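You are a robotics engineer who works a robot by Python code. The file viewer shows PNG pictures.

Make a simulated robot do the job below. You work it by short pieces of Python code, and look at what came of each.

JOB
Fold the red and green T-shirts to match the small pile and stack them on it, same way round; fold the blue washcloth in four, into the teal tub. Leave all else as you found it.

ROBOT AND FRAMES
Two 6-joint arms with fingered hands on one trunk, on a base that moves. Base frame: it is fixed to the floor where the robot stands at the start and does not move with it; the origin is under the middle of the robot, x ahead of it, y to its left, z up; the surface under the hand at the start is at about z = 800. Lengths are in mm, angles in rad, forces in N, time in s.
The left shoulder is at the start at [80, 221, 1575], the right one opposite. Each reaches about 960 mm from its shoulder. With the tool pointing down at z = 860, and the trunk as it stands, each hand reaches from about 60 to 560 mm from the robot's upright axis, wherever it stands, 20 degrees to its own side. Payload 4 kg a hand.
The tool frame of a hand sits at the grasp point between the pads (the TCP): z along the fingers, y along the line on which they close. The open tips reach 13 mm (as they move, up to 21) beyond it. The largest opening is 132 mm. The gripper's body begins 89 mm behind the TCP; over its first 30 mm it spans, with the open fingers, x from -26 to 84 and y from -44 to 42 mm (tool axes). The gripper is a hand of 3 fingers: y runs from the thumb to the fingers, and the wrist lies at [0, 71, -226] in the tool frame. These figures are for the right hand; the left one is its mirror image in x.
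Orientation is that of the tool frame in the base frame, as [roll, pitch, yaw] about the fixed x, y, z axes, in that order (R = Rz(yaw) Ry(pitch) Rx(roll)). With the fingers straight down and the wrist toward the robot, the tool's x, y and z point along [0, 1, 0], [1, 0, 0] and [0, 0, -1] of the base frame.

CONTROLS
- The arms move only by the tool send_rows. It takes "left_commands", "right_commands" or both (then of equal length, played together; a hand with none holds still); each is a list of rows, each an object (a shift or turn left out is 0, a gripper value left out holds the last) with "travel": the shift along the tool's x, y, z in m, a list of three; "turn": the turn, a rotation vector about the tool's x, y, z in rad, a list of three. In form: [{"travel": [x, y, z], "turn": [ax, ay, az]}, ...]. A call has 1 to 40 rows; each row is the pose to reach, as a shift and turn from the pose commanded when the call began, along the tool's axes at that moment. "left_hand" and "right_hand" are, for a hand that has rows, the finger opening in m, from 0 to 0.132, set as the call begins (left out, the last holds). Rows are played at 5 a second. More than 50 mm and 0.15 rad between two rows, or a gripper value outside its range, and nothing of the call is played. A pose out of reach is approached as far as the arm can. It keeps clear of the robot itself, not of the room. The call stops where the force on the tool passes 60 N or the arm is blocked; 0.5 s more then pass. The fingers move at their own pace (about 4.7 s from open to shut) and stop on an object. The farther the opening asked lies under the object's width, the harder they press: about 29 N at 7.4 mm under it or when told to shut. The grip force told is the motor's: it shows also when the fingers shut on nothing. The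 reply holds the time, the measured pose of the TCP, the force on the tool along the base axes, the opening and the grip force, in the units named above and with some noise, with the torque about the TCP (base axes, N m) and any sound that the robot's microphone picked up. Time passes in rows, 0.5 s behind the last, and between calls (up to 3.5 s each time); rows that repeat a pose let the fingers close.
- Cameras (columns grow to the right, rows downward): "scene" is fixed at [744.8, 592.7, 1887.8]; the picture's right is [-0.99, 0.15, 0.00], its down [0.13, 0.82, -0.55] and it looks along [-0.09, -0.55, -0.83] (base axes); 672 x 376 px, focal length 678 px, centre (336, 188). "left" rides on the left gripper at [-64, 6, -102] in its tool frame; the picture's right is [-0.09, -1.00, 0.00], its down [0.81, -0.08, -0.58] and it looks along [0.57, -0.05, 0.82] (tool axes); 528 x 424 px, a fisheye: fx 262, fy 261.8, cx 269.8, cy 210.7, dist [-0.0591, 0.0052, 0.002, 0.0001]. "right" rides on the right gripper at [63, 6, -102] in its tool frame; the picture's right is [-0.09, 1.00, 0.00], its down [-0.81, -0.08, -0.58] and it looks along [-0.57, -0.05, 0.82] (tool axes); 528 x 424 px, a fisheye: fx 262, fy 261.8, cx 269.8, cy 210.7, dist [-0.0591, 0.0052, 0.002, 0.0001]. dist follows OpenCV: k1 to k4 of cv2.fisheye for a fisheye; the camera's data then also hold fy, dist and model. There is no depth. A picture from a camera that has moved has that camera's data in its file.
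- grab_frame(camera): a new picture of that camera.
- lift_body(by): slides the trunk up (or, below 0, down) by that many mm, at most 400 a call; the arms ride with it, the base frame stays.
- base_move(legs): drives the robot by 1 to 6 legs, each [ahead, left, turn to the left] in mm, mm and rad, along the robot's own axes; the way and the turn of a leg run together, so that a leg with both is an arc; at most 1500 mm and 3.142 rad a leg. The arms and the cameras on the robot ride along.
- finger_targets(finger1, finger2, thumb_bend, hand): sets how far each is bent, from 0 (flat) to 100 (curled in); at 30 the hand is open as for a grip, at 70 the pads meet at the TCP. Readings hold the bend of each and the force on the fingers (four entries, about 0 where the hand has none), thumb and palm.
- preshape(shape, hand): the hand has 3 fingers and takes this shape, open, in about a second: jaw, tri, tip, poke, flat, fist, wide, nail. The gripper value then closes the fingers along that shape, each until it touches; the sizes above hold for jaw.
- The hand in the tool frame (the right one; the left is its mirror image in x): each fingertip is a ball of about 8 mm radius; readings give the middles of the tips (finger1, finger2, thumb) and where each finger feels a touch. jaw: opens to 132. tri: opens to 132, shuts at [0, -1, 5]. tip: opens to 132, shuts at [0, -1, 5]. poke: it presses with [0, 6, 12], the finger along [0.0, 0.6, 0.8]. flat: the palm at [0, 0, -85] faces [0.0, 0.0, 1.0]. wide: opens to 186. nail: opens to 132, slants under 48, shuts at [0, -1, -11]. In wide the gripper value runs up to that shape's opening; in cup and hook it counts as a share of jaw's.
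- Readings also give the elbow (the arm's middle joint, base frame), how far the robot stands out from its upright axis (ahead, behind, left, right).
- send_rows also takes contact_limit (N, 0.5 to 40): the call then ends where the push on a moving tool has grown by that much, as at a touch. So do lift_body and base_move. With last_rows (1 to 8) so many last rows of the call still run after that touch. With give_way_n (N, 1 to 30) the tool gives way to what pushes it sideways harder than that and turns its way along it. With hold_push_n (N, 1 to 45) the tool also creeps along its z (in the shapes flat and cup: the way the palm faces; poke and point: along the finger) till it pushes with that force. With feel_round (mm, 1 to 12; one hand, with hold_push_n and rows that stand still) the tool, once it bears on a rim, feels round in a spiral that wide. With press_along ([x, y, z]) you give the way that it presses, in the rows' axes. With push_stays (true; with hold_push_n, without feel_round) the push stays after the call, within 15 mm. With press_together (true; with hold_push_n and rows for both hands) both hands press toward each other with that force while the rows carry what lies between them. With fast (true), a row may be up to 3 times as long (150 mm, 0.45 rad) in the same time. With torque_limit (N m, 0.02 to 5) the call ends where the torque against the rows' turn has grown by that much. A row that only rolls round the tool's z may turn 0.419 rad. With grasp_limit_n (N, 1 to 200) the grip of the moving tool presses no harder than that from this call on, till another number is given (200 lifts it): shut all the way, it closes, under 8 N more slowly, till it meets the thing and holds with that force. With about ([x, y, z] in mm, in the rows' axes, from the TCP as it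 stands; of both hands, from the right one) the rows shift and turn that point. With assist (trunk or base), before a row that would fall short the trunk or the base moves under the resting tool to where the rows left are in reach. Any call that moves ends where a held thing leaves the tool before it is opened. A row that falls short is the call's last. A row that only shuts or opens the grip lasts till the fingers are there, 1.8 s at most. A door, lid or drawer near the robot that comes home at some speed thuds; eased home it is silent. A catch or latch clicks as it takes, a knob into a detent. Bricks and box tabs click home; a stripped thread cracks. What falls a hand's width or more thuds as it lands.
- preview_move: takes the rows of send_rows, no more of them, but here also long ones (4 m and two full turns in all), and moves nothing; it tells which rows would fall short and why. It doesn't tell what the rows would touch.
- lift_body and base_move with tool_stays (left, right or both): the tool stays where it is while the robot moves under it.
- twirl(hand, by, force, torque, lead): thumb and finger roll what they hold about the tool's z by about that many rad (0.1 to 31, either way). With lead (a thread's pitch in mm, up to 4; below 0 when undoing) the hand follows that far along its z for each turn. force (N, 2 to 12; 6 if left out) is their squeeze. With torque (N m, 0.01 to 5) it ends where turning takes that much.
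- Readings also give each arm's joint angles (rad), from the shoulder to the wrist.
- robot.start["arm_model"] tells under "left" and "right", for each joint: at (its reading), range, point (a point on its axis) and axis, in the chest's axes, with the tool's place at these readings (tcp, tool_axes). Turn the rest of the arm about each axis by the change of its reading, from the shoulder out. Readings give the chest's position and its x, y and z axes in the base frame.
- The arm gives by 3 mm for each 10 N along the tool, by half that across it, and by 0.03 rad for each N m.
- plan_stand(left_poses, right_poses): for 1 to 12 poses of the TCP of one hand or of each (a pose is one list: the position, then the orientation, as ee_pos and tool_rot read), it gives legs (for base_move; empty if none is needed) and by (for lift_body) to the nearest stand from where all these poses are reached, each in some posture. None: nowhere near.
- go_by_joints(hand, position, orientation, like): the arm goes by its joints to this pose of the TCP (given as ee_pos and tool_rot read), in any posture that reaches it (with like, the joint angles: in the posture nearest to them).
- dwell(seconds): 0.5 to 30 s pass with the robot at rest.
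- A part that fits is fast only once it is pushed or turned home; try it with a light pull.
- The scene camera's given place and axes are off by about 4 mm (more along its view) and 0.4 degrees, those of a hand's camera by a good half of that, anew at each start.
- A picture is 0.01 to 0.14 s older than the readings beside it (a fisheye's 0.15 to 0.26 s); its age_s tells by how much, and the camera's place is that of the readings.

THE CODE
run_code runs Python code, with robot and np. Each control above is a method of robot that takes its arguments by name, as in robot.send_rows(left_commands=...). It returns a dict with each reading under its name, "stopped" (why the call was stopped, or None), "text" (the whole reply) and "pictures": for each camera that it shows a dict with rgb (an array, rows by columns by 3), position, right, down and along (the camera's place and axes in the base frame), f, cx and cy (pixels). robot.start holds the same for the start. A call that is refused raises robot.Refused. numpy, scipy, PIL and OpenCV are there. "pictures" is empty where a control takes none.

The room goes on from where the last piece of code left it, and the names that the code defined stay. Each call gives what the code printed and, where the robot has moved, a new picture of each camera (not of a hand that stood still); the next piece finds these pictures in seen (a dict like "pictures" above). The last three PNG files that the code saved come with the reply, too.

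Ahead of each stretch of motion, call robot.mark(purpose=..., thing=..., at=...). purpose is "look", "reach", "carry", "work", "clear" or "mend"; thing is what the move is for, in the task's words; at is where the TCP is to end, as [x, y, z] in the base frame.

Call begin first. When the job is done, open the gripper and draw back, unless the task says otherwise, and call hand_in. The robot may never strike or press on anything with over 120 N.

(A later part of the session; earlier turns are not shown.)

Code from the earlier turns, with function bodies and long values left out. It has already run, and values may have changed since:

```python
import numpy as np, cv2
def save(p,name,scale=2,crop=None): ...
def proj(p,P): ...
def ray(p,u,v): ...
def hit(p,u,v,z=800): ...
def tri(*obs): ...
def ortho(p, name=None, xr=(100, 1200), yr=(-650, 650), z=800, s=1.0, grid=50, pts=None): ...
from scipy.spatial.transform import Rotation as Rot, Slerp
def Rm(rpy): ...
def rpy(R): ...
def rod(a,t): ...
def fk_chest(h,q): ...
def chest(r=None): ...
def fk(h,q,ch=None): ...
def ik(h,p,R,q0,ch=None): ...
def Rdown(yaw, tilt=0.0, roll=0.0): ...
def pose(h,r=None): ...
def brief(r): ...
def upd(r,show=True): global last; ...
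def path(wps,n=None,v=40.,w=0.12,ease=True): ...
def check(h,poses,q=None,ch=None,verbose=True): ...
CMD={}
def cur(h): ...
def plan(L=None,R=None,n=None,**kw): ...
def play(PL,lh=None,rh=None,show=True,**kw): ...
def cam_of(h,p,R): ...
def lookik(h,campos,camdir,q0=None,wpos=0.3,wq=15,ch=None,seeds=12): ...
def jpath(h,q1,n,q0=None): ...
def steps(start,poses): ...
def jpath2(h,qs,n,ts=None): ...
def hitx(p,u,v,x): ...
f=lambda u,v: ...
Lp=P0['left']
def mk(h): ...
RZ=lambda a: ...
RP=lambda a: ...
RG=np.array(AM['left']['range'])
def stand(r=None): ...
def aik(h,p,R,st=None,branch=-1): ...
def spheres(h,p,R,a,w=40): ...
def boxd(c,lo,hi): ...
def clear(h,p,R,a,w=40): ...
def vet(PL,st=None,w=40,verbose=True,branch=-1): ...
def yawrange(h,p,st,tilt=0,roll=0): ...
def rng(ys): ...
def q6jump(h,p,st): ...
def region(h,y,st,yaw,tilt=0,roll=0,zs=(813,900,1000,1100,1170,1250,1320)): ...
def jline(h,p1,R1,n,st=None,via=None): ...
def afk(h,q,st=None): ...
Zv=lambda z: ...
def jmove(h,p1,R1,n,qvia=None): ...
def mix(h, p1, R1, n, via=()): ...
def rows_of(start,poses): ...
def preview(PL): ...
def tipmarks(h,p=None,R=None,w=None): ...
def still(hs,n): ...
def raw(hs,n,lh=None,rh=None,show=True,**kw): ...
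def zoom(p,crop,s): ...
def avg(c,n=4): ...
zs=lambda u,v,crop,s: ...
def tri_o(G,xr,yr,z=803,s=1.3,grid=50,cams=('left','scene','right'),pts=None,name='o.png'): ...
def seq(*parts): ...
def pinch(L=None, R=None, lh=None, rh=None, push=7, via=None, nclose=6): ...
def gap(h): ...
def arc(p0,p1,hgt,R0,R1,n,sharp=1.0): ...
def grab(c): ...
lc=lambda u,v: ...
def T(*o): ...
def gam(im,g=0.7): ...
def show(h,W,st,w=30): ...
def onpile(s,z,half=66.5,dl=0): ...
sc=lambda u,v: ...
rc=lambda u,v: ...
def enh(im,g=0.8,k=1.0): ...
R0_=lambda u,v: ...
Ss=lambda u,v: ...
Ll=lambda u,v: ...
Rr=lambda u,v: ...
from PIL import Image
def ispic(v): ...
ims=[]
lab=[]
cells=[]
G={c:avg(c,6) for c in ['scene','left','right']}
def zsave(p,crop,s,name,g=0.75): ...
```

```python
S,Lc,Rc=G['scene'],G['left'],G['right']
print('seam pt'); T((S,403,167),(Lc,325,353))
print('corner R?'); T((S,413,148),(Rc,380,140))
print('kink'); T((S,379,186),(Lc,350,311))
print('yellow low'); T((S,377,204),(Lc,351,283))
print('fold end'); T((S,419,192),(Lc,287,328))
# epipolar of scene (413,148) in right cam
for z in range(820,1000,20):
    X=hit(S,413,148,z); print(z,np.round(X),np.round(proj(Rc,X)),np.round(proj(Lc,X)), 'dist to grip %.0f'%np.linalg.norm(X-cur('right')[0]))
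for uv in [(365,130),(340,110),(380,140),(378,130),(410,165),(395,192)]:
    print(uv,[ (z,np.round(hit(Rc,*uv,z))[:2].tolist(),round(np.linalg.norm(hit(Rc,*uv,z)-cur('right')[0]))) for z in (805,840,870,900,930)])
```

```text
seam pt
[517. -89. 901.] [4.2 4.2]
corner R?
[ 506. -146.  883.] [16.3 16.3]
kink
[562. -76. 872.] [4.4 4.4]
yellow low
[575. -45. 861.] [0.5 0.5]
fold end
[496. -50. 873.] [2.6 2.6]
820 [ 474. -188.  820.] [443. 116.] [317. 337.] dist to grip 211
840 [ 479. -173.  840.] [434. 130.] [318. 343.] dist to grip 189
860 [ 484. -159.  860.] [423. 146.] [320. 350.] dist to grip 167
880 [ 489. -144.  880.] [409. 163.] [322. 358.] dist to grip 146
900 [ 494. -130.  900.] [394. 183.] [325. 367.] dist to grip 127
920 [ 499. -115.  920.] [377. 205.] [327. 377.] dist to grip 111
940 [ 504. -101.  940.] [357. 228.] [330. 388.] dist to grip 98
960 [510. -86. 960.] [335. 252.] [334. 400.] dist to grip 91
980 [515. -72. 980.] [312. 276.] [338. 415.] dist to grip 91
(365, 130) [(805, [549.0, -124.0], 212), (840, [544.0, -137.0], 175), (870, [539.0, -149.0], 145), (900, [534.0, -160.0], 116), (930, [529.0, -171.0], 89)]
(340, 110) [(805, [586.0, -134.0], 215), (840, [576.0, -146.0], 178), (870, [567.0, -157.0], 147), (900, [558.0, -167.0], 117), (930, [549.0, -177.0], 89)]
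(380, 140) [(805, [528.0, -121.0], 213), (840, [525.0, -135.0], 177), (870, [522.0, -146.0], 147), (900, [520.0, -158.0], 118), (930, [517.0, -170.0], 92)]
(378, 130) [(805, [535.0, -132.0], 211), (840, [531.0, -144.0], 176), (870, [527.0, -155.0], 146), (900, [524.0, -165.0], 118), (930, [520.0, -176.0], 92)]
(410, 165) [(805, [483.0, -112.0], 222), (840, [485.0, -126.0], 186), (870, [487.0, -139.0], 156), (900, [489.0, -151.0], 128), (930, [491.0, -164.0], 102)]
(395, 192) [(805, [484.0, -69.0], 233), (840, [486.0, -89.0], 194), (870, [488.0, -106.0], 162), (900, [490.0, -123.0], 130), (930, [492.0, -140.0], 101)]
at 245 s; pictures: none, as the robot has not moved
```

```python
print(RG.round(2), stand(), cur('left')[0], cur('right')[0])
st=stand()
for yaw in (-50,-30,-10,10):
    for tilt in (55,70,85):
        R=Rdown(yaw,tilt); print(yaw,tilt,end=' '); show('left',[((490,-130,880),R)],st,50)
print('now'); show('left',[cur('left')],st); show('right',[cur('right')],st)
```

```text
[[-1.87  1.87]
 [-1.15  2.16]
 [ 0.    0.  ]
 [ 0.03  2.57]
 [-2.86  2.86]
 [-2.01  2.01]
 [-3.    3.  ]] (2.9, 106.0, 1470.3, -0.006) [575. 110. 915.] [ 545. -150. 1015.]
-50 55   l [ 490. -130.  880.] mg 0.73 j5 D 619 q [-0.82  0.25  1.29  0.01 -1.28 -0.05] el [ 167.  231. 1116.] W [ 397.  -20. 1067.] {}
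-50 70   l [ 490. -130.  880.] mg 1.05 j0 D 618 q [-0.82  0.15  1.3   0.03 -0.92 -0.06] el [ 142.  259. 1105.] W [ 369.   14. 1024.] {}
-50 85   l [ 490. -130.  880.] mg 0.98 j3 D 638 q [-0.81  0.11  1.18  0.08 -0.51 -0.11] el [ 132.  269. 1102.] W [350.  37. 970.] {'table': 49}
-30 55   l [ 490. -130.  880.] mg 0.72 j5 D 626 q [-0.92  0.28  1.25 -0.11 -1.29  0.42] el [ 162.  215. 1120.] W [ 365.  -58. 1067.] {}
-30 70   l [ 490. -130.  880.] mg 0.90 j0 D 627 q [-0.96  0.19  1.25 -0.26 -0.97  0.54] el [ 139.  239. 1109.] W [ 327.  -36. 1024.] {}
-30 85   l [ 490. -130.  880.] mg 0.87 j0 D 648 q [-1.    0.16  1.12 -0.58 -0.63  0.84] el [ 130.  246. 1106.] W [301. -21. 970.] {'table': 49}
-10 55   l [ 490. -130.  880.] mg 0.69 j5 D 649 q [-1.01  0.37  1.11 -0.2  -1.31  0.87] el [ 169.  181. 1135.] W [ 348. -105. 1067.] {}
-10 70   l [ 490. -130.  880.] mg 0.79 j0 D 656 q [-1.07  0.31  1.07 -0.46 -1.09  1.06] el [ 150.  193. 1125.] W [ 305.  -97. 1024.] {'table': 68}
-10 85   l [ 490. -130.  880.] mg 0.68 j3 D 681 q [-1.13  0.33  0.88 -0.84 -0.89  1.4 ] el [ 145.  185. 1127.] W [275. -92. 970.] {'table': 49}
10 55   l [ 490. -130.  880.] mg 0.66 j3 D 683 q [-1.05  0.53  0.86 -0.26 -1.31  1.29] el [ 187.  133. 1166.] W [ 348. -155. 1067.] {}
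10 70   l [ 490. -130.  880.] mg 0.50 j3 D 700 q [-1.13  0.55  0.7  -0.56 -1.16  1.52] el [ 174.  120. 1170.] W [ 305. -163. 1024.] {'table': 53}
10 85   l [ 490. -130.  880.] mg -0.14 j3 D 730 q [-1.19  0.72  0.21 -0.96 -1.    1.95] el [ 180.   71. 1212.] W [ 275. -168.  970.] {'table': 27}
now
  l [575. 110. 915.] mg 0.24 j6 D 561 q [-0.38  0.18  1.57  0.21 -0.97  2.76] el [ 175.  287. 1108.] W [ 493.  158. 1131.] {}
  r [ 545. -150. 1015.] mg 0.50 j3 D 435 q [ 0.29 -0.19  2.06  0.84 -0.81  2.31] el [  43. -105. 1095.] W [ 366. -205. 1159.] {}
at 245 s; pictures: none, as the robot has not moved
```

```python
CMD.clear(); print(cur('left')[0], pose('left')[0], cur('right')[0])
for yaw in (110,120,130,140):
    for tilt in (-35,-50,-65):
        R=Rdown(yaw,tilt); print(yaw,tilt,end=' '); show('left',[((490,-130,880),R)],st,50)
```

```text
[575.9 112.7 915.2] [575.9 112.7 915.2] [ 544.8 -155.9 1015.3]
110 -35   l [ 490. -130.  880.] mg 1.02 j3 D 631 q [-0.67  0.2   1.22  1.3  -0.54  1.73] el [ 167.  255. 1111.] W [ 426.   46. 1024.] {}
110 -50   l [ 490. -130.  880.] mg 0.87 j4 D 653 q [-0.64  0.18  1.09  1.99 -0.65  1.06] el [ 163.  264. 1108.] W [415.  75. 971.] {}
110 -65   l [ 490. -130.  880.] mg 0.44 j4 D 692 q [-0.61  0.25  0.79  2.42 -0.98  0.63] el [ 185.  250. 1117.] W [410.  90. 911.] {'table': 49}
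120 -35   l [ 490. -130.  880.] mg 1.05 j6 D 622 q [-0.74  0.16  1.27  1.13 -0.32  1.96] el [ 151.  259. 1107.] W [ 396.   32. 1024.] {}
120 -50   l [ 490. -130.  880.] mg 0.59 j4 D 642 q [-0.72  0.13  1.16  2.27 -0.43  0.83] el [ 143.  269. 1103.] W [381.  59. 971.] {}
120 -65   l [ 490. -130.  880.] mg 0.17 j4 D 681 q [-0.71  0.19  0.88  2.7  -0.83  0.4 ] el [ 159.  257. 1109.] W [373.  73. 911.] {'table': 49}
130 -35   l [ 490. -130.  880.] mg 0.22 j6 D 618 q [-0.82  0.15  1.3   0.35 -0.14  2.78] el [ 142.  259. 1105.] W [ 370.   14. 1024.] {}
130 -50   l [ 490. -130.  880.] mg -0.08 j4 D 638 q [-0.81  0.11  1.18  2.94 -0.28  0.19] el [ 132.  269. 1102.] W [350.  37. 971.] {}
130 -65   l [ 490. -130.  880.] mg -0.20 j4 D 676 q [-0.81  0.16  0.92  3.06 -0.76  0.07] el [ 145.  256. 1106.] W [339.  50. 911.] {'table': 49}
140 -35   l [ 490. -130.  880.] mg 0.85 j6 D 619 q [-0.89  0.16  1.29 -0.96 -0.24 -2.15] el [ 138.  252. 1106.] W [ 346.  -10. 1024.] {}
140 -50   l [ 490. -130.  880.] mg 0.39 j4 D 640 q [-0.91  0.12  1.17 -2.48 -0.35 -0.64] el [ 128.  262. 1102.] W [323.  10. 971.] {}
140 -65   l [ 490. -130.  880.] mg 0.03 j4 D 678 q [-0.92  0.17  0.91 -2.83 -0.79 -0.28] el [ 140.  246. 1107.] W [310.  21. 911.] {'table': 49}
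at 245 s; pictures: none, as the robot has not moved
```

```python
RL=Rdown(-28,70); tgt=np.array([492,-128,880.]); pre=tgt-RL[:,2]*85
PL={'left':mix('left',pre,RL,19,via=[(490,90,935),(425,10,930)])}
print(pre, [np.round(p) for p,R in PL['left']][::3])
ok=vet(PL,w=50); 
Rs=[cur('left')[1]]+[R for p,R in PL['left']]; print(max(Rot.from_matrix(a@b.T).magnitude() for a,b in zip(Rs,Rs[1:])))
```

```text
[421.47555631 -90.50148813 909.07171218] [array([568., 112., 918.]), array([520., 103., 931.]), array([478.,  83., 935.]), array([439.,  44., 933.]), array([424.,  -2., 929.]), array([422., -50., 919.]), array([421., -91., 909.])]
left n 19 margin 0.29 (row 0 joint 6) Dmax 560 jump 0.16 {'towel': 167, 'wallR': 411, 'wallF': 451, 'counter': 154, 'table': 103} qend [-1.07 -0.02  1.58 -0.31 -1.13  0.66]
 arm-arm 65 at row 18
0.16930619092774749
at 245 s; pictures: none, as the robot has not moved
```

```python
PL={'left':mix('left',pre,RL,23,via=[(490,90,935),(425,10,930)])}
Rs=[cur('left')[1]]+[R for p,R in PL['left']]; print(max(Rot.from_matrix(a@b.T).magnitude() for a,b in zip(Rs,Rs[1:])))
robot.mark(purpose='reach',thing='green T-shirt (hem corner)',at=[float(v) for v in pre.round()])
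r=play(PL,lh=55)
Gp=G; G={c:avg(c,5) for c in ['scene','left','right']}
zsave(G['left'],(100,40,440,400),3,'z1.png'); zsave(G['scene'],(330,90,480,295),5,'z2.png'); zsave(G['right'],(230,50,480,280),4,'z3.png');
```

```text
0.13797878329509566
t=250.1 stopped=None
 l p=[421.4, -90.2, 909.8] rpy=[1.923, 0.002, 1.084] F=[-0.2, 4.5, -1.7] w=54.5 g=0.0 q=[-1.08, -0.02, 0.0, 1.59, -0.31, -1.14, 0.67]
 r p=[544.8, -155.8, 1015.1] rpy=[-2.531, -0.004, -1.282] F=[2.3, -1.2, 1.3] w=0.0 g=28.5 q=[0.31, -0.2, 0.0, 2.07, 0.85, -0.82, 2.3]
 base [-0.5, 108.4, -0.006] chest [2.0, 105.6, 1470.3]
 left joints allow a turn about the tool's z of: [3.665, -1.396]
at 250 s; pictures: scene, left, z1.png, z2.png, z3.png
```

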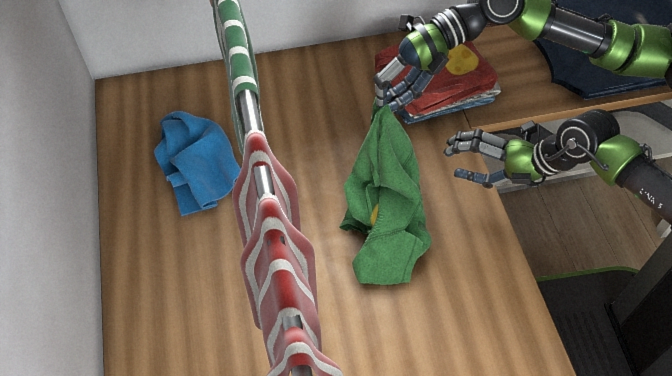

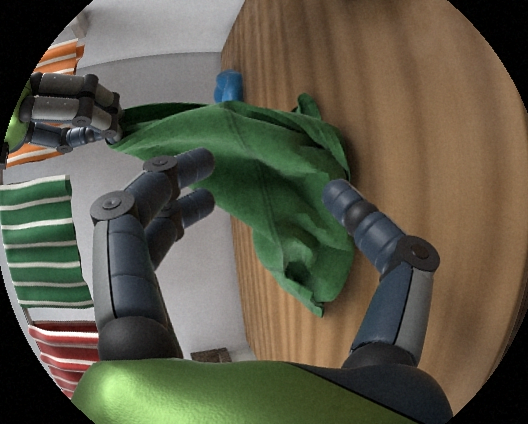

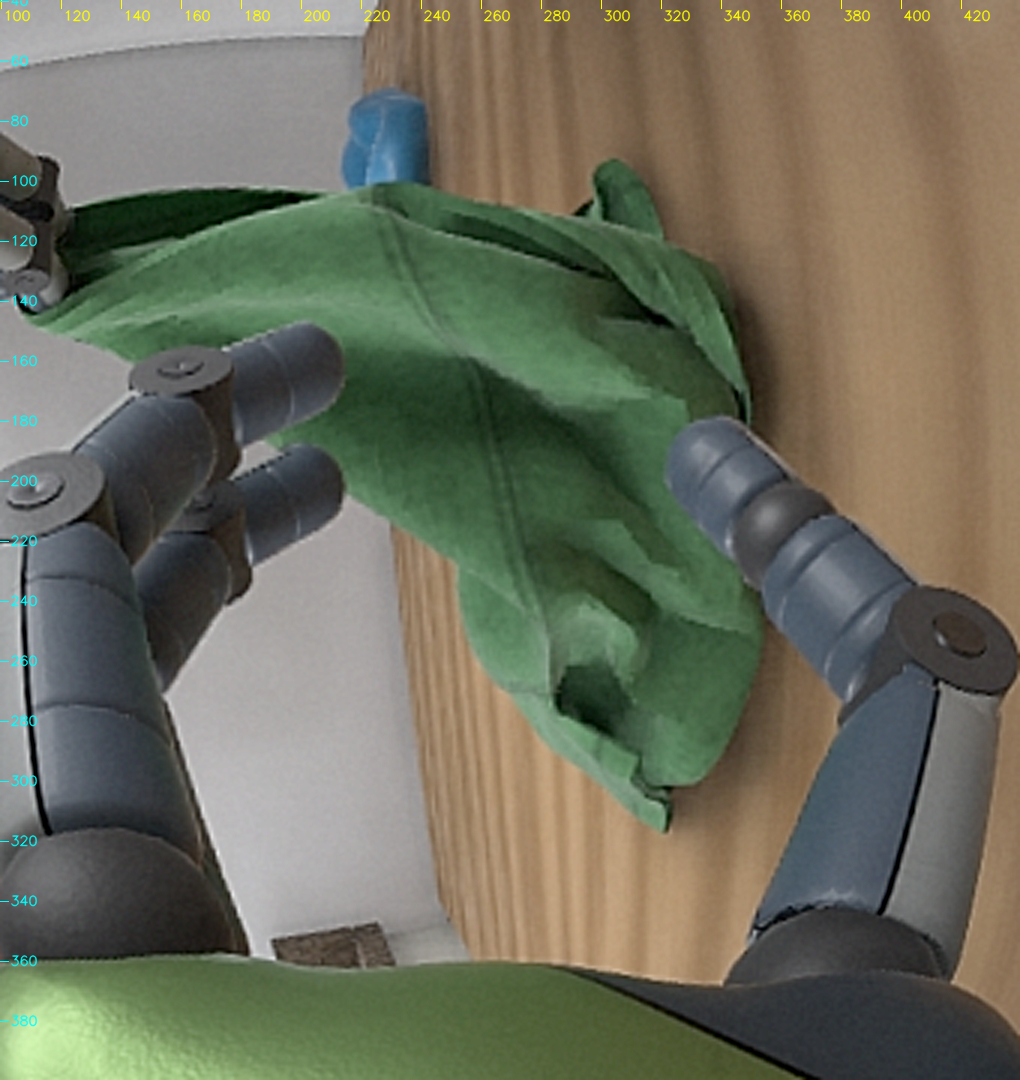

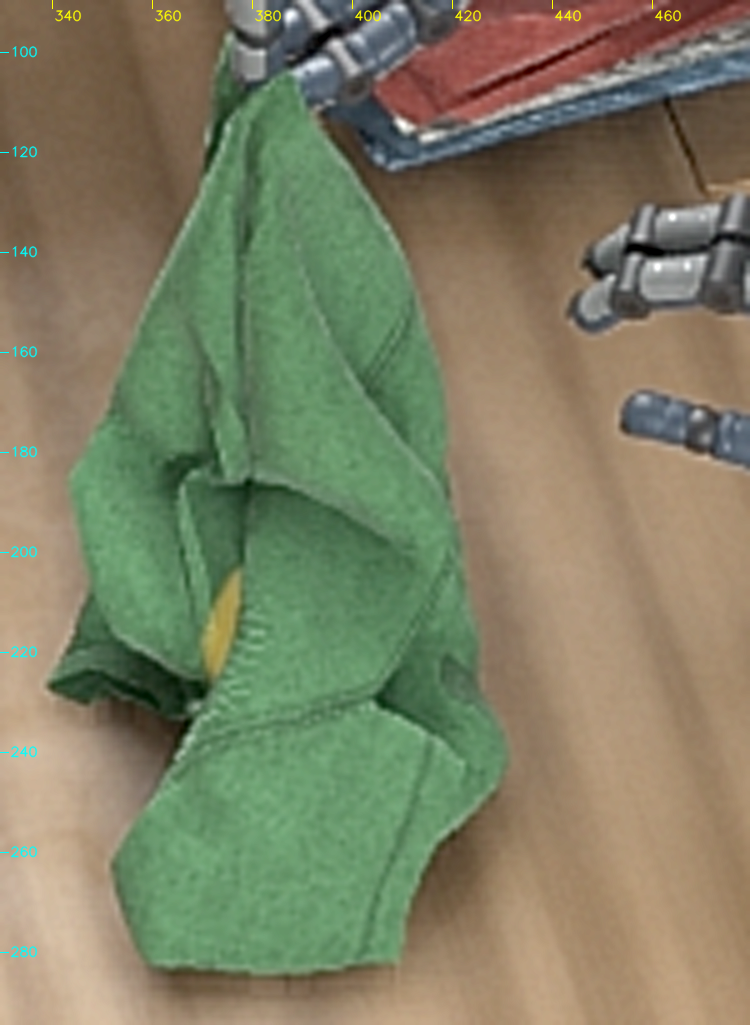

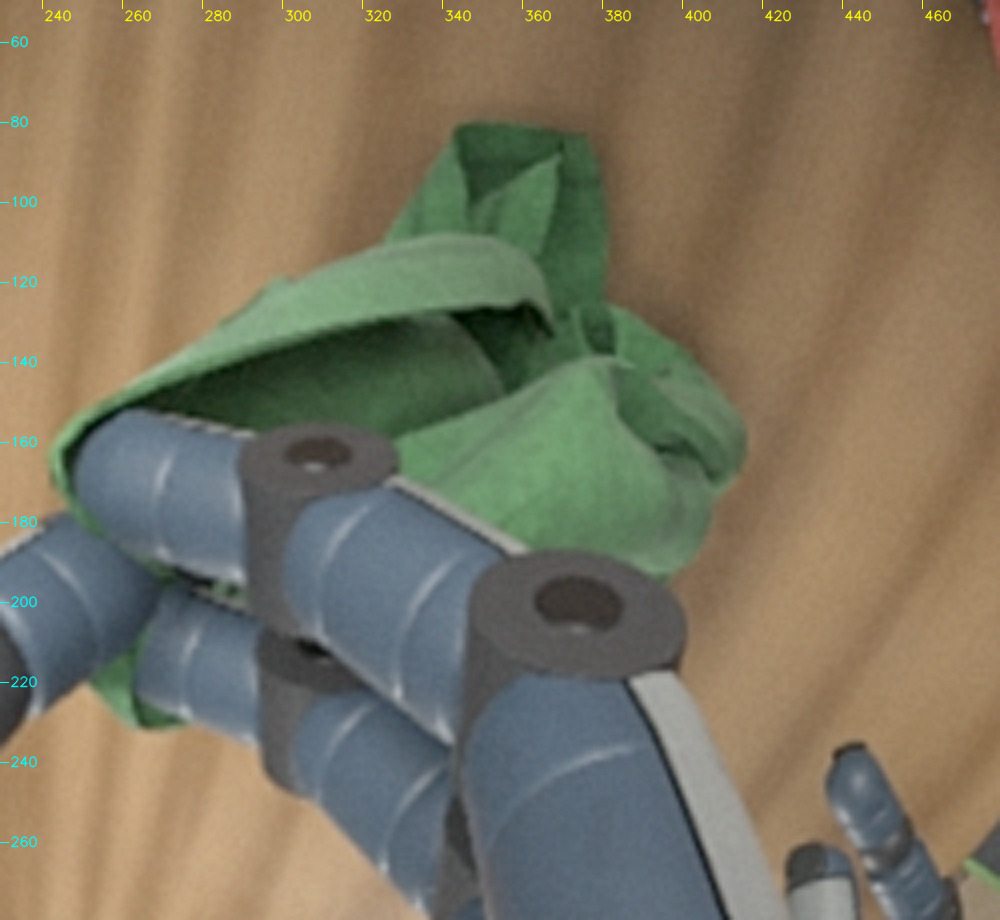

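```python
S,Lc,Rc=G['scene'],G['left'],G['right']
def epi(p,u,v,others,ds):
    P=hit(p,u,v,800) if False else None
    a=np.array(p['position']); b=hit(p,u,v,a[2]-100); d=(b-a)/np.linalg.norm(b-a)
    if d@np.array(p['along'])<0: d=-d
    for t in ds:
        X=a+d*t; print(t,X.round(),[np.round(proj(o,X)).tolist() for o in others])
print('seam end'); epi(Lc,224,103,[S,Rc],range(170,260,10))
print('seam at 241,140'); epi(Lc,241,140,[S,Rc],range(170,260,10))
print('armpit'); T((Lc,285,273),(S,404,229))
zsave(Lc,(170,80,350,200),6,'z1.png');
```

```text
seam end
170 [ 469. -149.  918.] [[425.0, 132.0], [428.0, 191.0]]
180 [ 478. -152.  916.] [[420.0, 132.0], [420.0, 180.0]]
190 [ 488. -155.  914.] [[414.0, 132.0], [411.0, 170.0]]
200 [ 497. -157.  913.] [[409.0, 132.0], [402.0, 160.0]]
210 [ 507. -160.  911.] [[403.0, 132.0], [393.0, 150.0]]
220 [ 516. -163.  909.] [[398.0, 132.0], [384.0, 140.0]]
230 [ 525. -165.  907.] [[392.0, 133.0], [374.0, 131.0]]
240 [ 535. -168.  905.] [[387.0, 133.0], [365.0, 122.0]]
250 [ 544. -171.  903.] [[382.0, 133.0], [356.0, 113.0]]
seam at 241,140
170 [ 472. -124.  908.] [[426.0, 146.0], [412.0, 206.0]]
180 [ 481. -126.  906.] [[421.0, 147.0], [404.0, 198.0]]
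190 [ 491. -127.  903.] [[415.0, 148.0], [395.0, 189.0]]
200 [ 500. -128.  900.] [[410.0, 149.0], [387.0, 181.0]]
210 [ 510. -129.  898.] [[404.0, 150.0], [378.0, 173.0]]
220 [ 520. -131.  895.] [[399.0, 151.0], [370.0, 166.0]]
230 [ 529. -132.  893.] [[394.0, 152.0], [361.0, 158.0]]
240 [ 539. -133.  890.] [[388.0, 153.0], [353.0, 151.0]]
250 [ 548. -134.  888.] [[383.0, 154.0], [345.0, 144.0]]
armpit
[539.   5. 855.] [4.1 4.1]
at 250 s; pictures: z1.png
```

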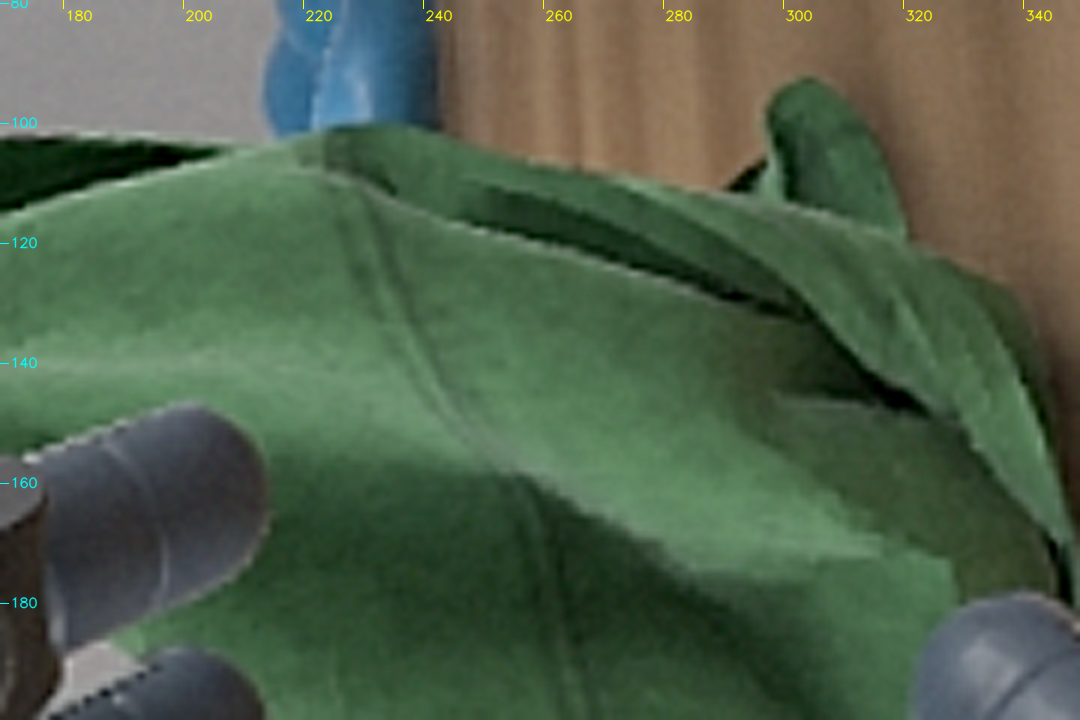

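```python
st=stand()
for cz in (1470,1575):
    s2=(st[0],st[1],cz,st[3]); print(cz)
    for p,R in [((545,-70,1235),Rdown(-163,-35)),((545,-70,1235),Rdown(-163,-20)),((560,-70,1235),Rdown(-165,-35,15)),((560,-70,1235),Rdown(-165,-35,-15))]:
        show('right',[(p,R)],s2,0)
    show('left',[((390,0,1050),Rdown(-28,75)),((530,-70,1025),Rdown(60,0,-70)),((530,-70,1025),Rdown(80,0,-70)),((530,-70,1025),Rdown(30,0,-70))],s2)
print(Rdown(-165,-35,15)[:,2])
```

```text
1470
  r [ 545.  -70. 1235.] mg 0.03 j6 D 305 q [ 0.02  0.13  2.48  0.33 -1.33  2.97] el [ 161. -118. 1103.] W [ 366. -125. 1379.] {}
  r [ 545.  -70. 1235.] mg -0.02 j6 D 336 q [-0.02  0.33  2.39  0.25 -1.68  3.02] el [ 232. -114. 1127.] W [ 408. -112. 1423.] {}
  r [ 560.  -70. 1235.] mg 0.01 j6 D 314 q [-0.19  0.13  2.46 -0.13 -1.26  2.99] el [ 159. -100. 1103.] W [ 368.  -61. 1373.] {}
  r [ 560.  -70. 1235.] mg -0.01 j6 D 343 q [ 0.17  0.19  2.37  0.64 -1.34  3.01] el [ 181. -135. 1109.] W [ 398. -174. 1373.] {}
  l [ 390.    0. 1050.] mg 0.38 j3 D 398 q [-1.03 -0.28  2.19 -0.31 -1.38  0.53] el [  44.  383. 1099.] W [ 214.   94. 1177.] {}
  l [ 530.  -70. 1025.] mg 0.86 j3 D 529 q [-0.64 -0.    1.71  0.99 -0.72  0.77] el [ 107.  304. 1095.] W [ 382.   97. 1102.] {}
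  l [ 530.  -70. 1025.] mg 0.88 j3 D 534 q [-0.84  0.01  1.69  0.14 -0.4   1.66] el [ 106.  294. 1095.] W [ 334.   37. 1102.] {}
  l [ 530.  -70. 1025.] mg 0.61 j5 D 577 q [-0.4   0.17  1.5   1.28 -1.4   0.38] el [ 170.  286. 1107.] W [ 485.  149. 1102.] {}
1575
  r [ 545.  -70. 1235.] mg 0.17 j6 D 351 q [ 0.02 -0.11  2.34  0.38 -0.98  2.83] el [  73. -116. 1198.] W [ 366. -125. 1379.] {}
  r [ 545.  -70. 1235.] mg 0.06 j6 D 366 q [-0.02  0.08  2.29  0.25 -1.35  2.94] el [ 142. -115. 1204.] W [ 408. -112. 1423.] {}
  r [ 560.  -70. 1235.] mg -0.05 j6 D 360 q [-0.19 -0.1   2.31 -0.16 -0.89  3.05] el [  77. -115. 1198.] W [ 368.  -61. 1373.] {}
  r [ 560.  -70. 1235.] mg 0.22 j6 D 386 q [ 0.17 -0.02  2.23  0.73 -1.07  2.78] el [ 106. -121. 1199.] W [ 398. -174. 1373.] {}
  l [ 390.    0. 1050.] mg 0.67 j3 D 481 q [-1.03 -0.3   1.9  -0.35 -1.09  0.63] el [  40.  390. 1205.] W [ 214.   94. 1177.] {}
  l [ 530.  -70. 1025.] mg 1.15 j3 D 607 q [-0.64  0.04  1.35  1.37 -0.6   0.29] el [ 119.  295. 1202.] W [ 382.   97. 1102.] {}
  l [ 530.  -70. 1025.] mg 1.03 j0 D 611 q [-0.84  0.05  1.33  0.6  -0.1   1.19] el [ 116.  283. 1202.] W [ 334.   37. 1102.] {}
  l [ 530.  -70. 1025.] mg 0.69 j5 D 649 q [-0.4   0.22  1.11  1.35 -1.32  0.05] el [ 188.  278. 1218.] W [ 485.  149. 1102.] {}
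[ 0.6021414  -0.10660589 -0.79124012]
at 250 s; pictures: none, as the robot has not moved
```

```python
robot.mark(purpose='work',thing='green T-shirt (let it hang)',at=[552,-130,1245])
r=robot.lift_body(by=105); upd(r,False); CMD.clear()
PL=plan(R=[(np.array([552,-130,1245.]),Rdown(-165,-35,-5))],v=30)
if vet(PL,w=0): r=play(PL)
r=robot.dwell(seconds=1.0); upd(r,False)
G={c:avg(c,5) for c in ['scene','left','right']}
zsave(G['left'],(40,20,480,400),3,'z1.png'); zsave(G['scene'],(300,0,500,260),4,'z2.png'); zsave(G['right'],(200,50,480,320),4,'z3.png');
```

```text
right n 6 margin 0.27 (row 5 joint 3) Dmax 428 jump 0.09 {'towel': 169, 'wallR': 262, 'wallF': 511, 'counter': 558, 'table': 291} qend [ 0.26 -0.03  2.3   0.65 -1.1   2.71]
 arm-arm 65 at row 5
t=253.5 stopped=None
 l p=[421.6, -89.8, 1014.5] rpy=[1.925, 0.003, 1.084] F=[-1.0, 4.0, -0.9] w=54.8 g=0.1 q=[-1.08, -0.02, 0.0, 1.59, -0.31, -1.14, 0.67]
 r p=[551.6, -130.1, 1246.1] rpy=[-2.529, 0.066, -1.259] F=[2.2, -0.6, 0.8] w=0.0 g=28.8 q=[0.26, -0.05, 0.0, 2.32, 0.65, -1.11, 2.71]
 base [-0.5, 108.4, -0.006] chest [2.7, 105.5, 1575.4]
 right joints allow a turn about the tool's z of: [0.175, -1.396]
at 256 s; pictures: scene, right, left, z1.png, z2.png, z3.png
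```

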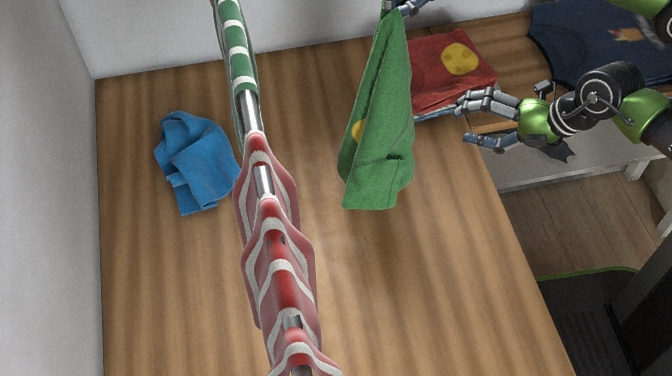

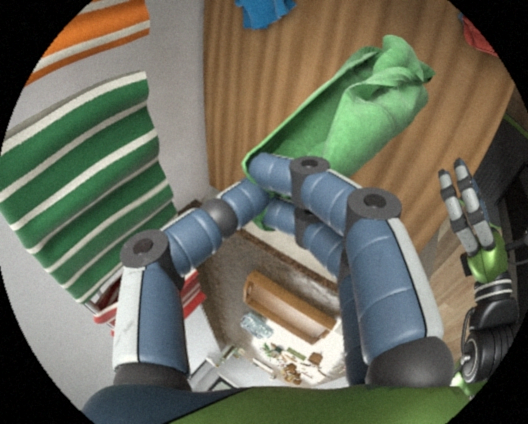

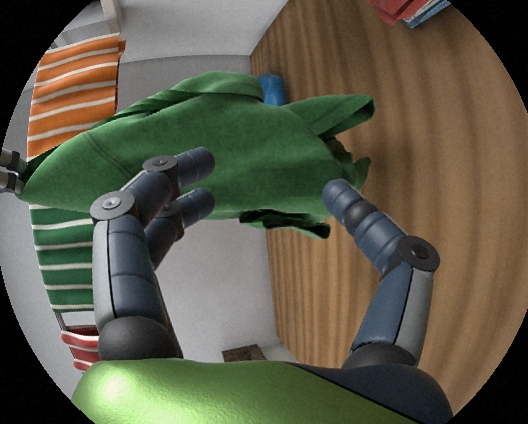

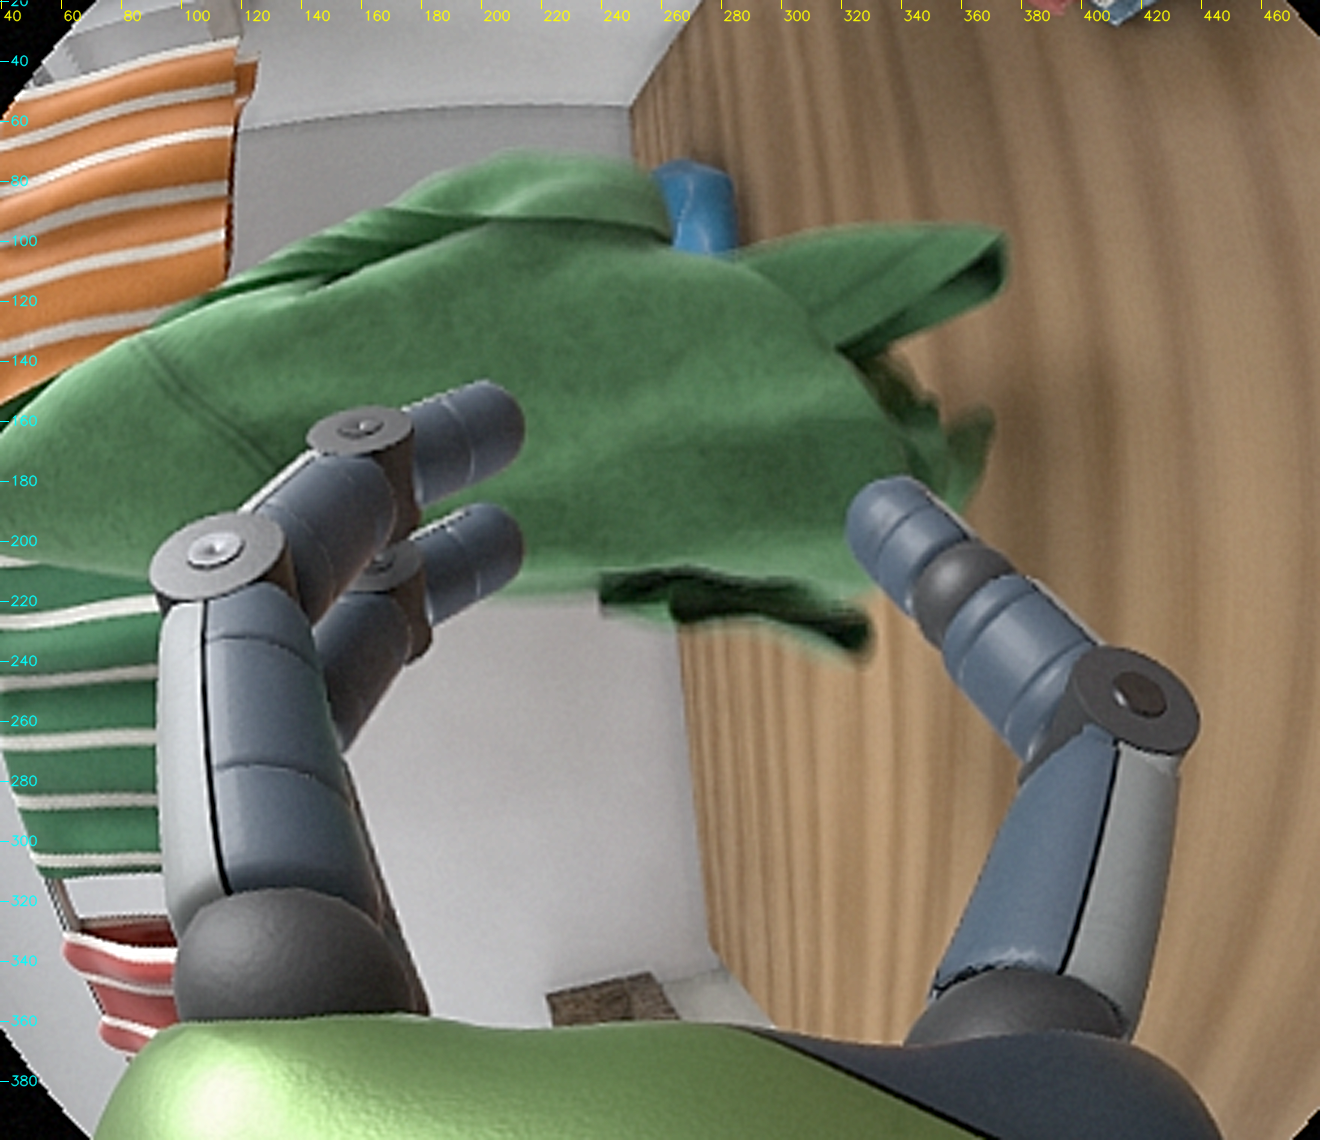

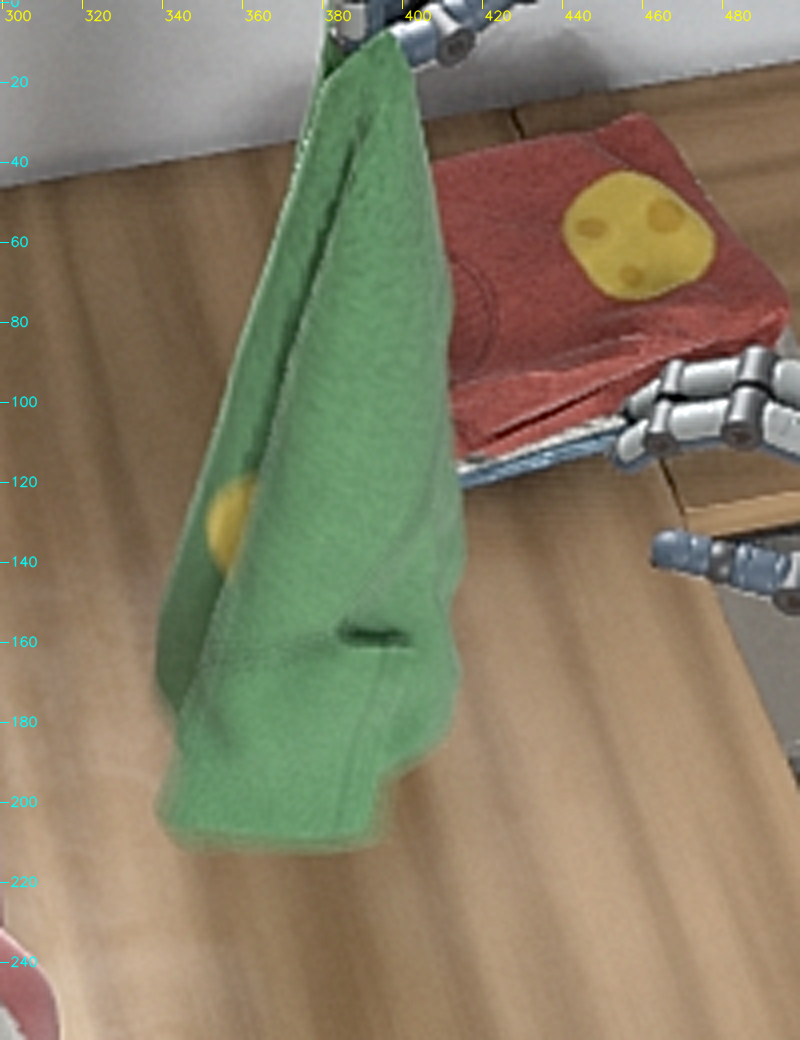

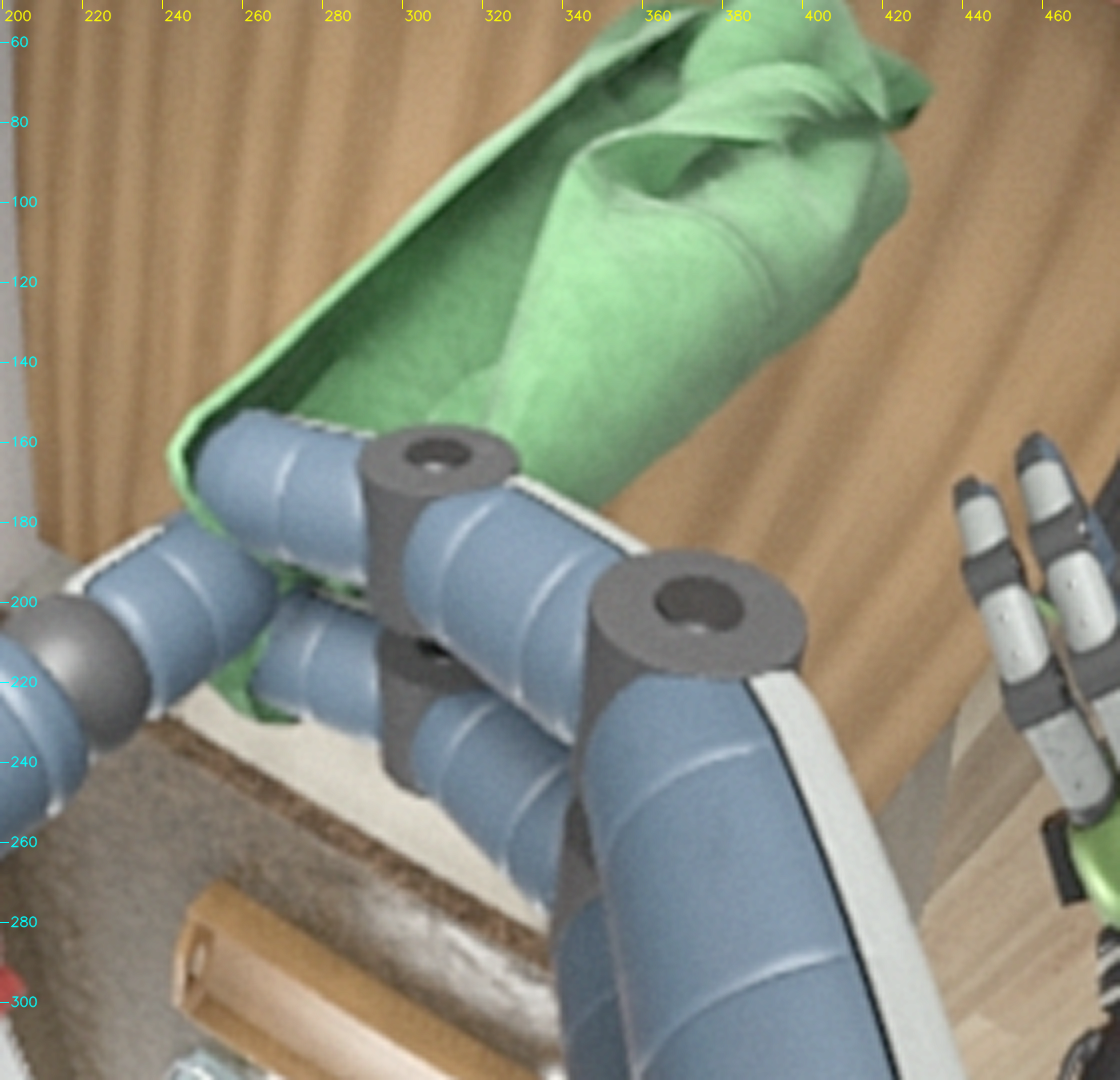

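```python
G={c:avg(c,5) for c in ['scene','left','right']}
zsave(G['left'],(20,50,390,250),4,'z1.png',g=0.65); zsave(G['right'],(290,20,450,160),7,'z3.png',g=1.1);
S,Lc,Rc=G['scene'],G['left'],G['right']
print('seamR'); epi(Lc,85,137,[S,Rc],range(170,290,15))
```

```text
seamR
170 [ 465. -137. 1114.] [[443.0, 60.0], [449.0, 158.0]]
185 [ 478. -140. 1120.] [[435.0, 57.0], [437.0, 149.0]]
200 [ 492. -143. 1125.] [[426.0, 54.0], [424.0, 140.0]]
215 [ 506. -146. 1130.] [[417.0, 51.0], [410.0, 130.0]]
230 [ 520. -149. 1135.] [[409.0, 49.0], [395.0, 120.0]]
245 [ 533. -152. 1140.] [[400.0, 46.0], [378.0, 109.0]]
260 [ 547. -155. 1145.] [[391.0, 43.0], [360.0, 99.0]]
275 [ 561. -158. 1151.] [[382.0, 40.0], [341.0, 89.0]]
at 258 s; pictures: z1.png, z3.png
```

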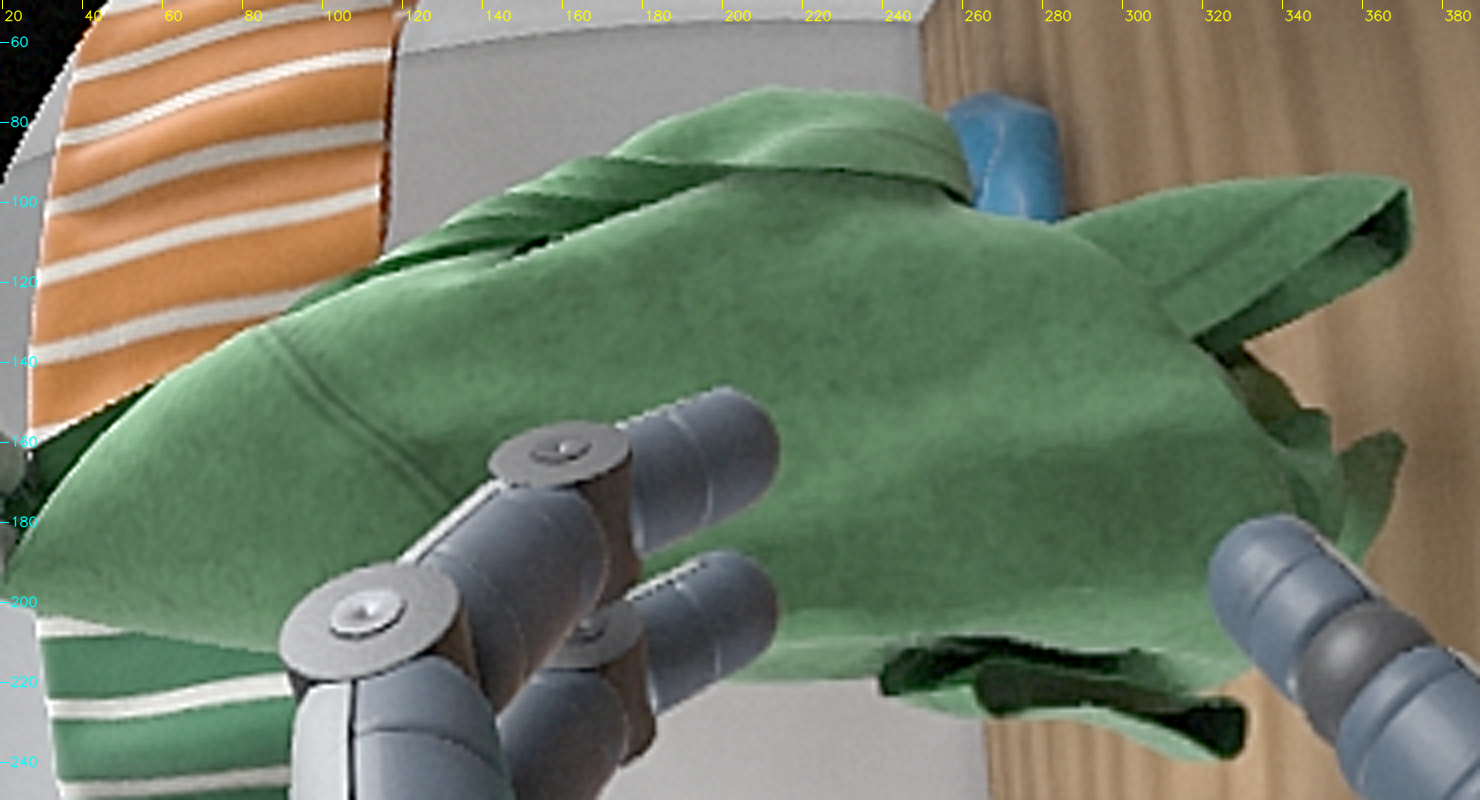

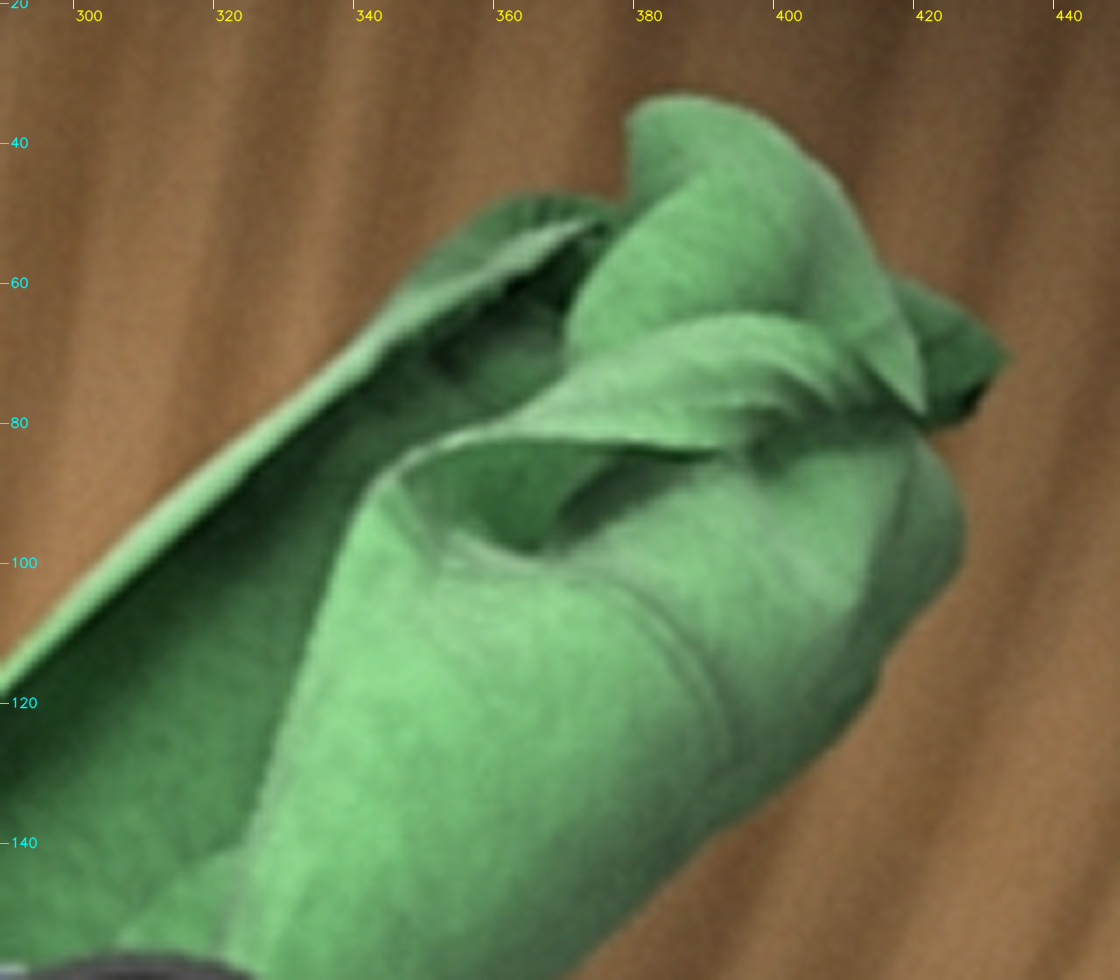

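```python
st=stand()
pR0,RR0=cur('right'); pL0,RL0=cur('left')
pR1=np.array([560,-75,1252.]); 
def lean(yaw,zv):
    zv=np.array(zv,float); zv/=np.linalg.norm(zv); a=np.array([0,0,-1.]); ax=np.cross(a,zv); s=np.linalg.norm(ax)
    Q=Rot.from_rotvec(ax/s*np.arctan2(s,a@zv)).as_matrix() if s>1e-9 else np.eye(3)
    return Q@Rdown(yaw)
def unlean(R):
    zv=R[:,2]; a=np.array([0,0,-1.]); ax=np.cross(a,zv); s=np.linalg.norm(ax)
    Q=Rot.from_rotvec(ax/s*np.arctan2(s,a@zv)).as_matrix() if s>1e-9 else np.eye(3)
    y=(Q.T@R)[:,1]; return np.degrees(np.arctan2(y[1],y[0])),zv
y0,z0=unlean(RR0); print(y0,z0)
z1=np.array([0.25,0.1,-0.96]); y1=95
n=34; e=np.ones(n); e[0]=e[-1]=.45; e[1]=e[-2]=.85; u=np.cumsum(e)/e.sum()
PR=[(pR0+(pR1-pR0)*t,lean(y0+(y1-y0)*t,z0+(z1-z0)*t)) for t in u]
pL1=np.array([415,25,1045.]); RL1=Rdown(-35,78)
PLf=path([(pL0,RL0),(pL1,RL1)],n=14); PLf=PLf+[PLf[-1]]*(n-14)
PL={'left':PLf,'right':PR}
print(vet(PL,w=30))
def maxstep(PL):
    o={}
    for h in PL:
        W=[cur(h)]+list(PL[h]); o[h]=(round(max(np.linalg.norm(a[0]-b[0]) for a,b in zip(W,W[1:])),1),round(max(Rot.from_matrix(a[1]@b[1].T).magnitude() for a,b in zip(W,W[1:])),3))
    return o
print(maxstep(PL)); preview(PL)
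```

```text
-163.42260445785968 [ 0.52936647  0.23207358 -0.81603492]
left n 34 margin 0.68 (row 13 joint 3) Dmax 556 jump 0.04 {'towel': 311, 'wallR': 417, 'wallF': 634, 'counter': 239, 'table': 210} qend [-0.82 -0.35  1.89 -0.17 -0.89  0.28]
right n 34 margin -0.71 (row 21 joint 5) Dmax 478 jump 0.26 {'towel': 140, 'wallR': 235, 'wallF': 472, 'counter': 563, 'table': 290} qend [-0.21  0.39  2.04 -0.77 -2.1  -1.87]
 arm-arm 66 at row 0
False
{'left': (np.float64(9.4), 0.015), 'right': (np.float64(1.7), 0.139)}
preview: ['right hand would fall short: row 12, 13, 14, 15, 16, 17, 18, 19, 20, 21, 22, 23, 24, 25, 26, 27, 28, 29, 30, 31, 32, 33, 34 (row 12: joint 5 at its end (1 is at the shoulder); short by 1.0 mm and 0.105 rad; no clear posture reaches the last pose from here; it does with the base 0.0 mm ahead and 100.0 to the left; it does with the tool turned by [0.192, -0.175, 0.035] rad about the base axes; with assist the robot looks for a place from which the rows are in reach)']
at 258 s; pictures: scene
```

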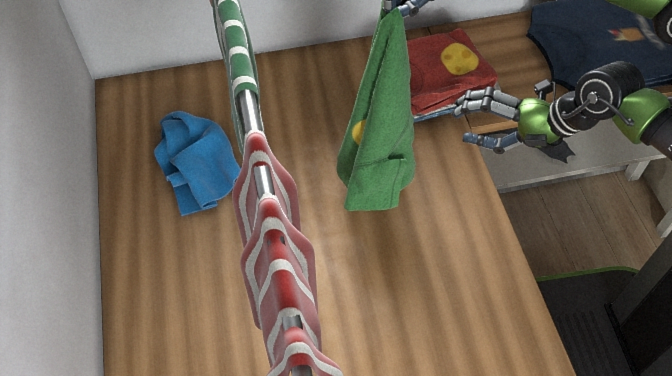

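```python
def zdir(az,ln): a=np.radians(az); l=np.radians(ln); return np.array([np.sin(l)*np.cos(a),np.sin(l)*np.sin(a),-np.cos(l)])
def mk(n,y1=95,l1=28,az1=25,pk=24):
    e=np.ones(n); e[0]=e[-1]=.45; e[1]=e[-2]=.85; u=np.cumsum(e)/e.sum(); PR=[]
    for t in u:
        yaw=y0+(y1-y0)*t; ln=35.3+(l1-35.3)*t+pk*np.interp(t,[0,.25,.55,.72,1],[0,.45,1,1,0]); az=23.7+(az1-23.7)*t
        PR.append((pR0+(pR1-pR0)*t,lean(yaw,zdir(az,ln))))
    return PR
n=38
PR=mk(n); PLf=path([(pL0,RL0),(pL1,RL1)],n=14); PLf=PLf+[PLf[-1]]*(n-14)
PL={'left':PLf,'right':PR}
print(vet(PL,w=30),maxstep(PL)); print([round(aik('right',p,R)['q'][5],2) for p,R in PR])
```

```text
left n 38 margin 0.68 (row 13 joint 3) Dmax 556 jump 0.04 {'towel': 311, 'wallR': 417, 'wallF': 634, 'counter': 239, 'table': 210} qend [-0.82 -0.35  1.89 -0.17 -0.89  0.28]
right n 38 margin -0.22 (row 24 joint 5) Dmax 417 jump 0.14 {'towel': 149, 'wallR': 218, 'wallF': 491, 'counter': 563, 'table': 290} qend [-0.18  0.27  2.17 -0.63 -1.98 -1.72]
 arm-arm 68 at row 0
False {'left': (np.float64(9.4), 0.015), 'right': (np.float64(1.5), 0.131)}
[np.float64(-1.11), np.float64(-1.14), np.float64(-1.18), np.float64(-1.23), np.float64(-1.29), np.float64(-1.36), np.float64(-1.42), np.float64(-1.49), np.float64(-1.56), np.float64(-1.63), np.float64(-1.7), np.float64(-1.77), np.float64(-1.83), np.float64(-1.89), np.float64(-1.95), np.float64(-2.0), np.float64(-2.04), np.float64(-2.09), np.float64(-2.12), np.float64(-2.14), np.float64(-2.16), np.float64(-2.19), np.float64(-2.21), np.float64(-2.22), np.float64(-2.22), np.float64(-2.22), np.float64(-2.2), np.float64(-2.22), np.float64(-2.22), np.float64(-2.22), np.float64(-2.21), np.float64(-2.19), np.float64(-2.16), np.float64(-2.12), np.float64(-2.08), np.float64(-2.04), np.float64(-2.0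), np.float64(-1.98)]
at 258 s; pictures: none, as the robot has not moved
```

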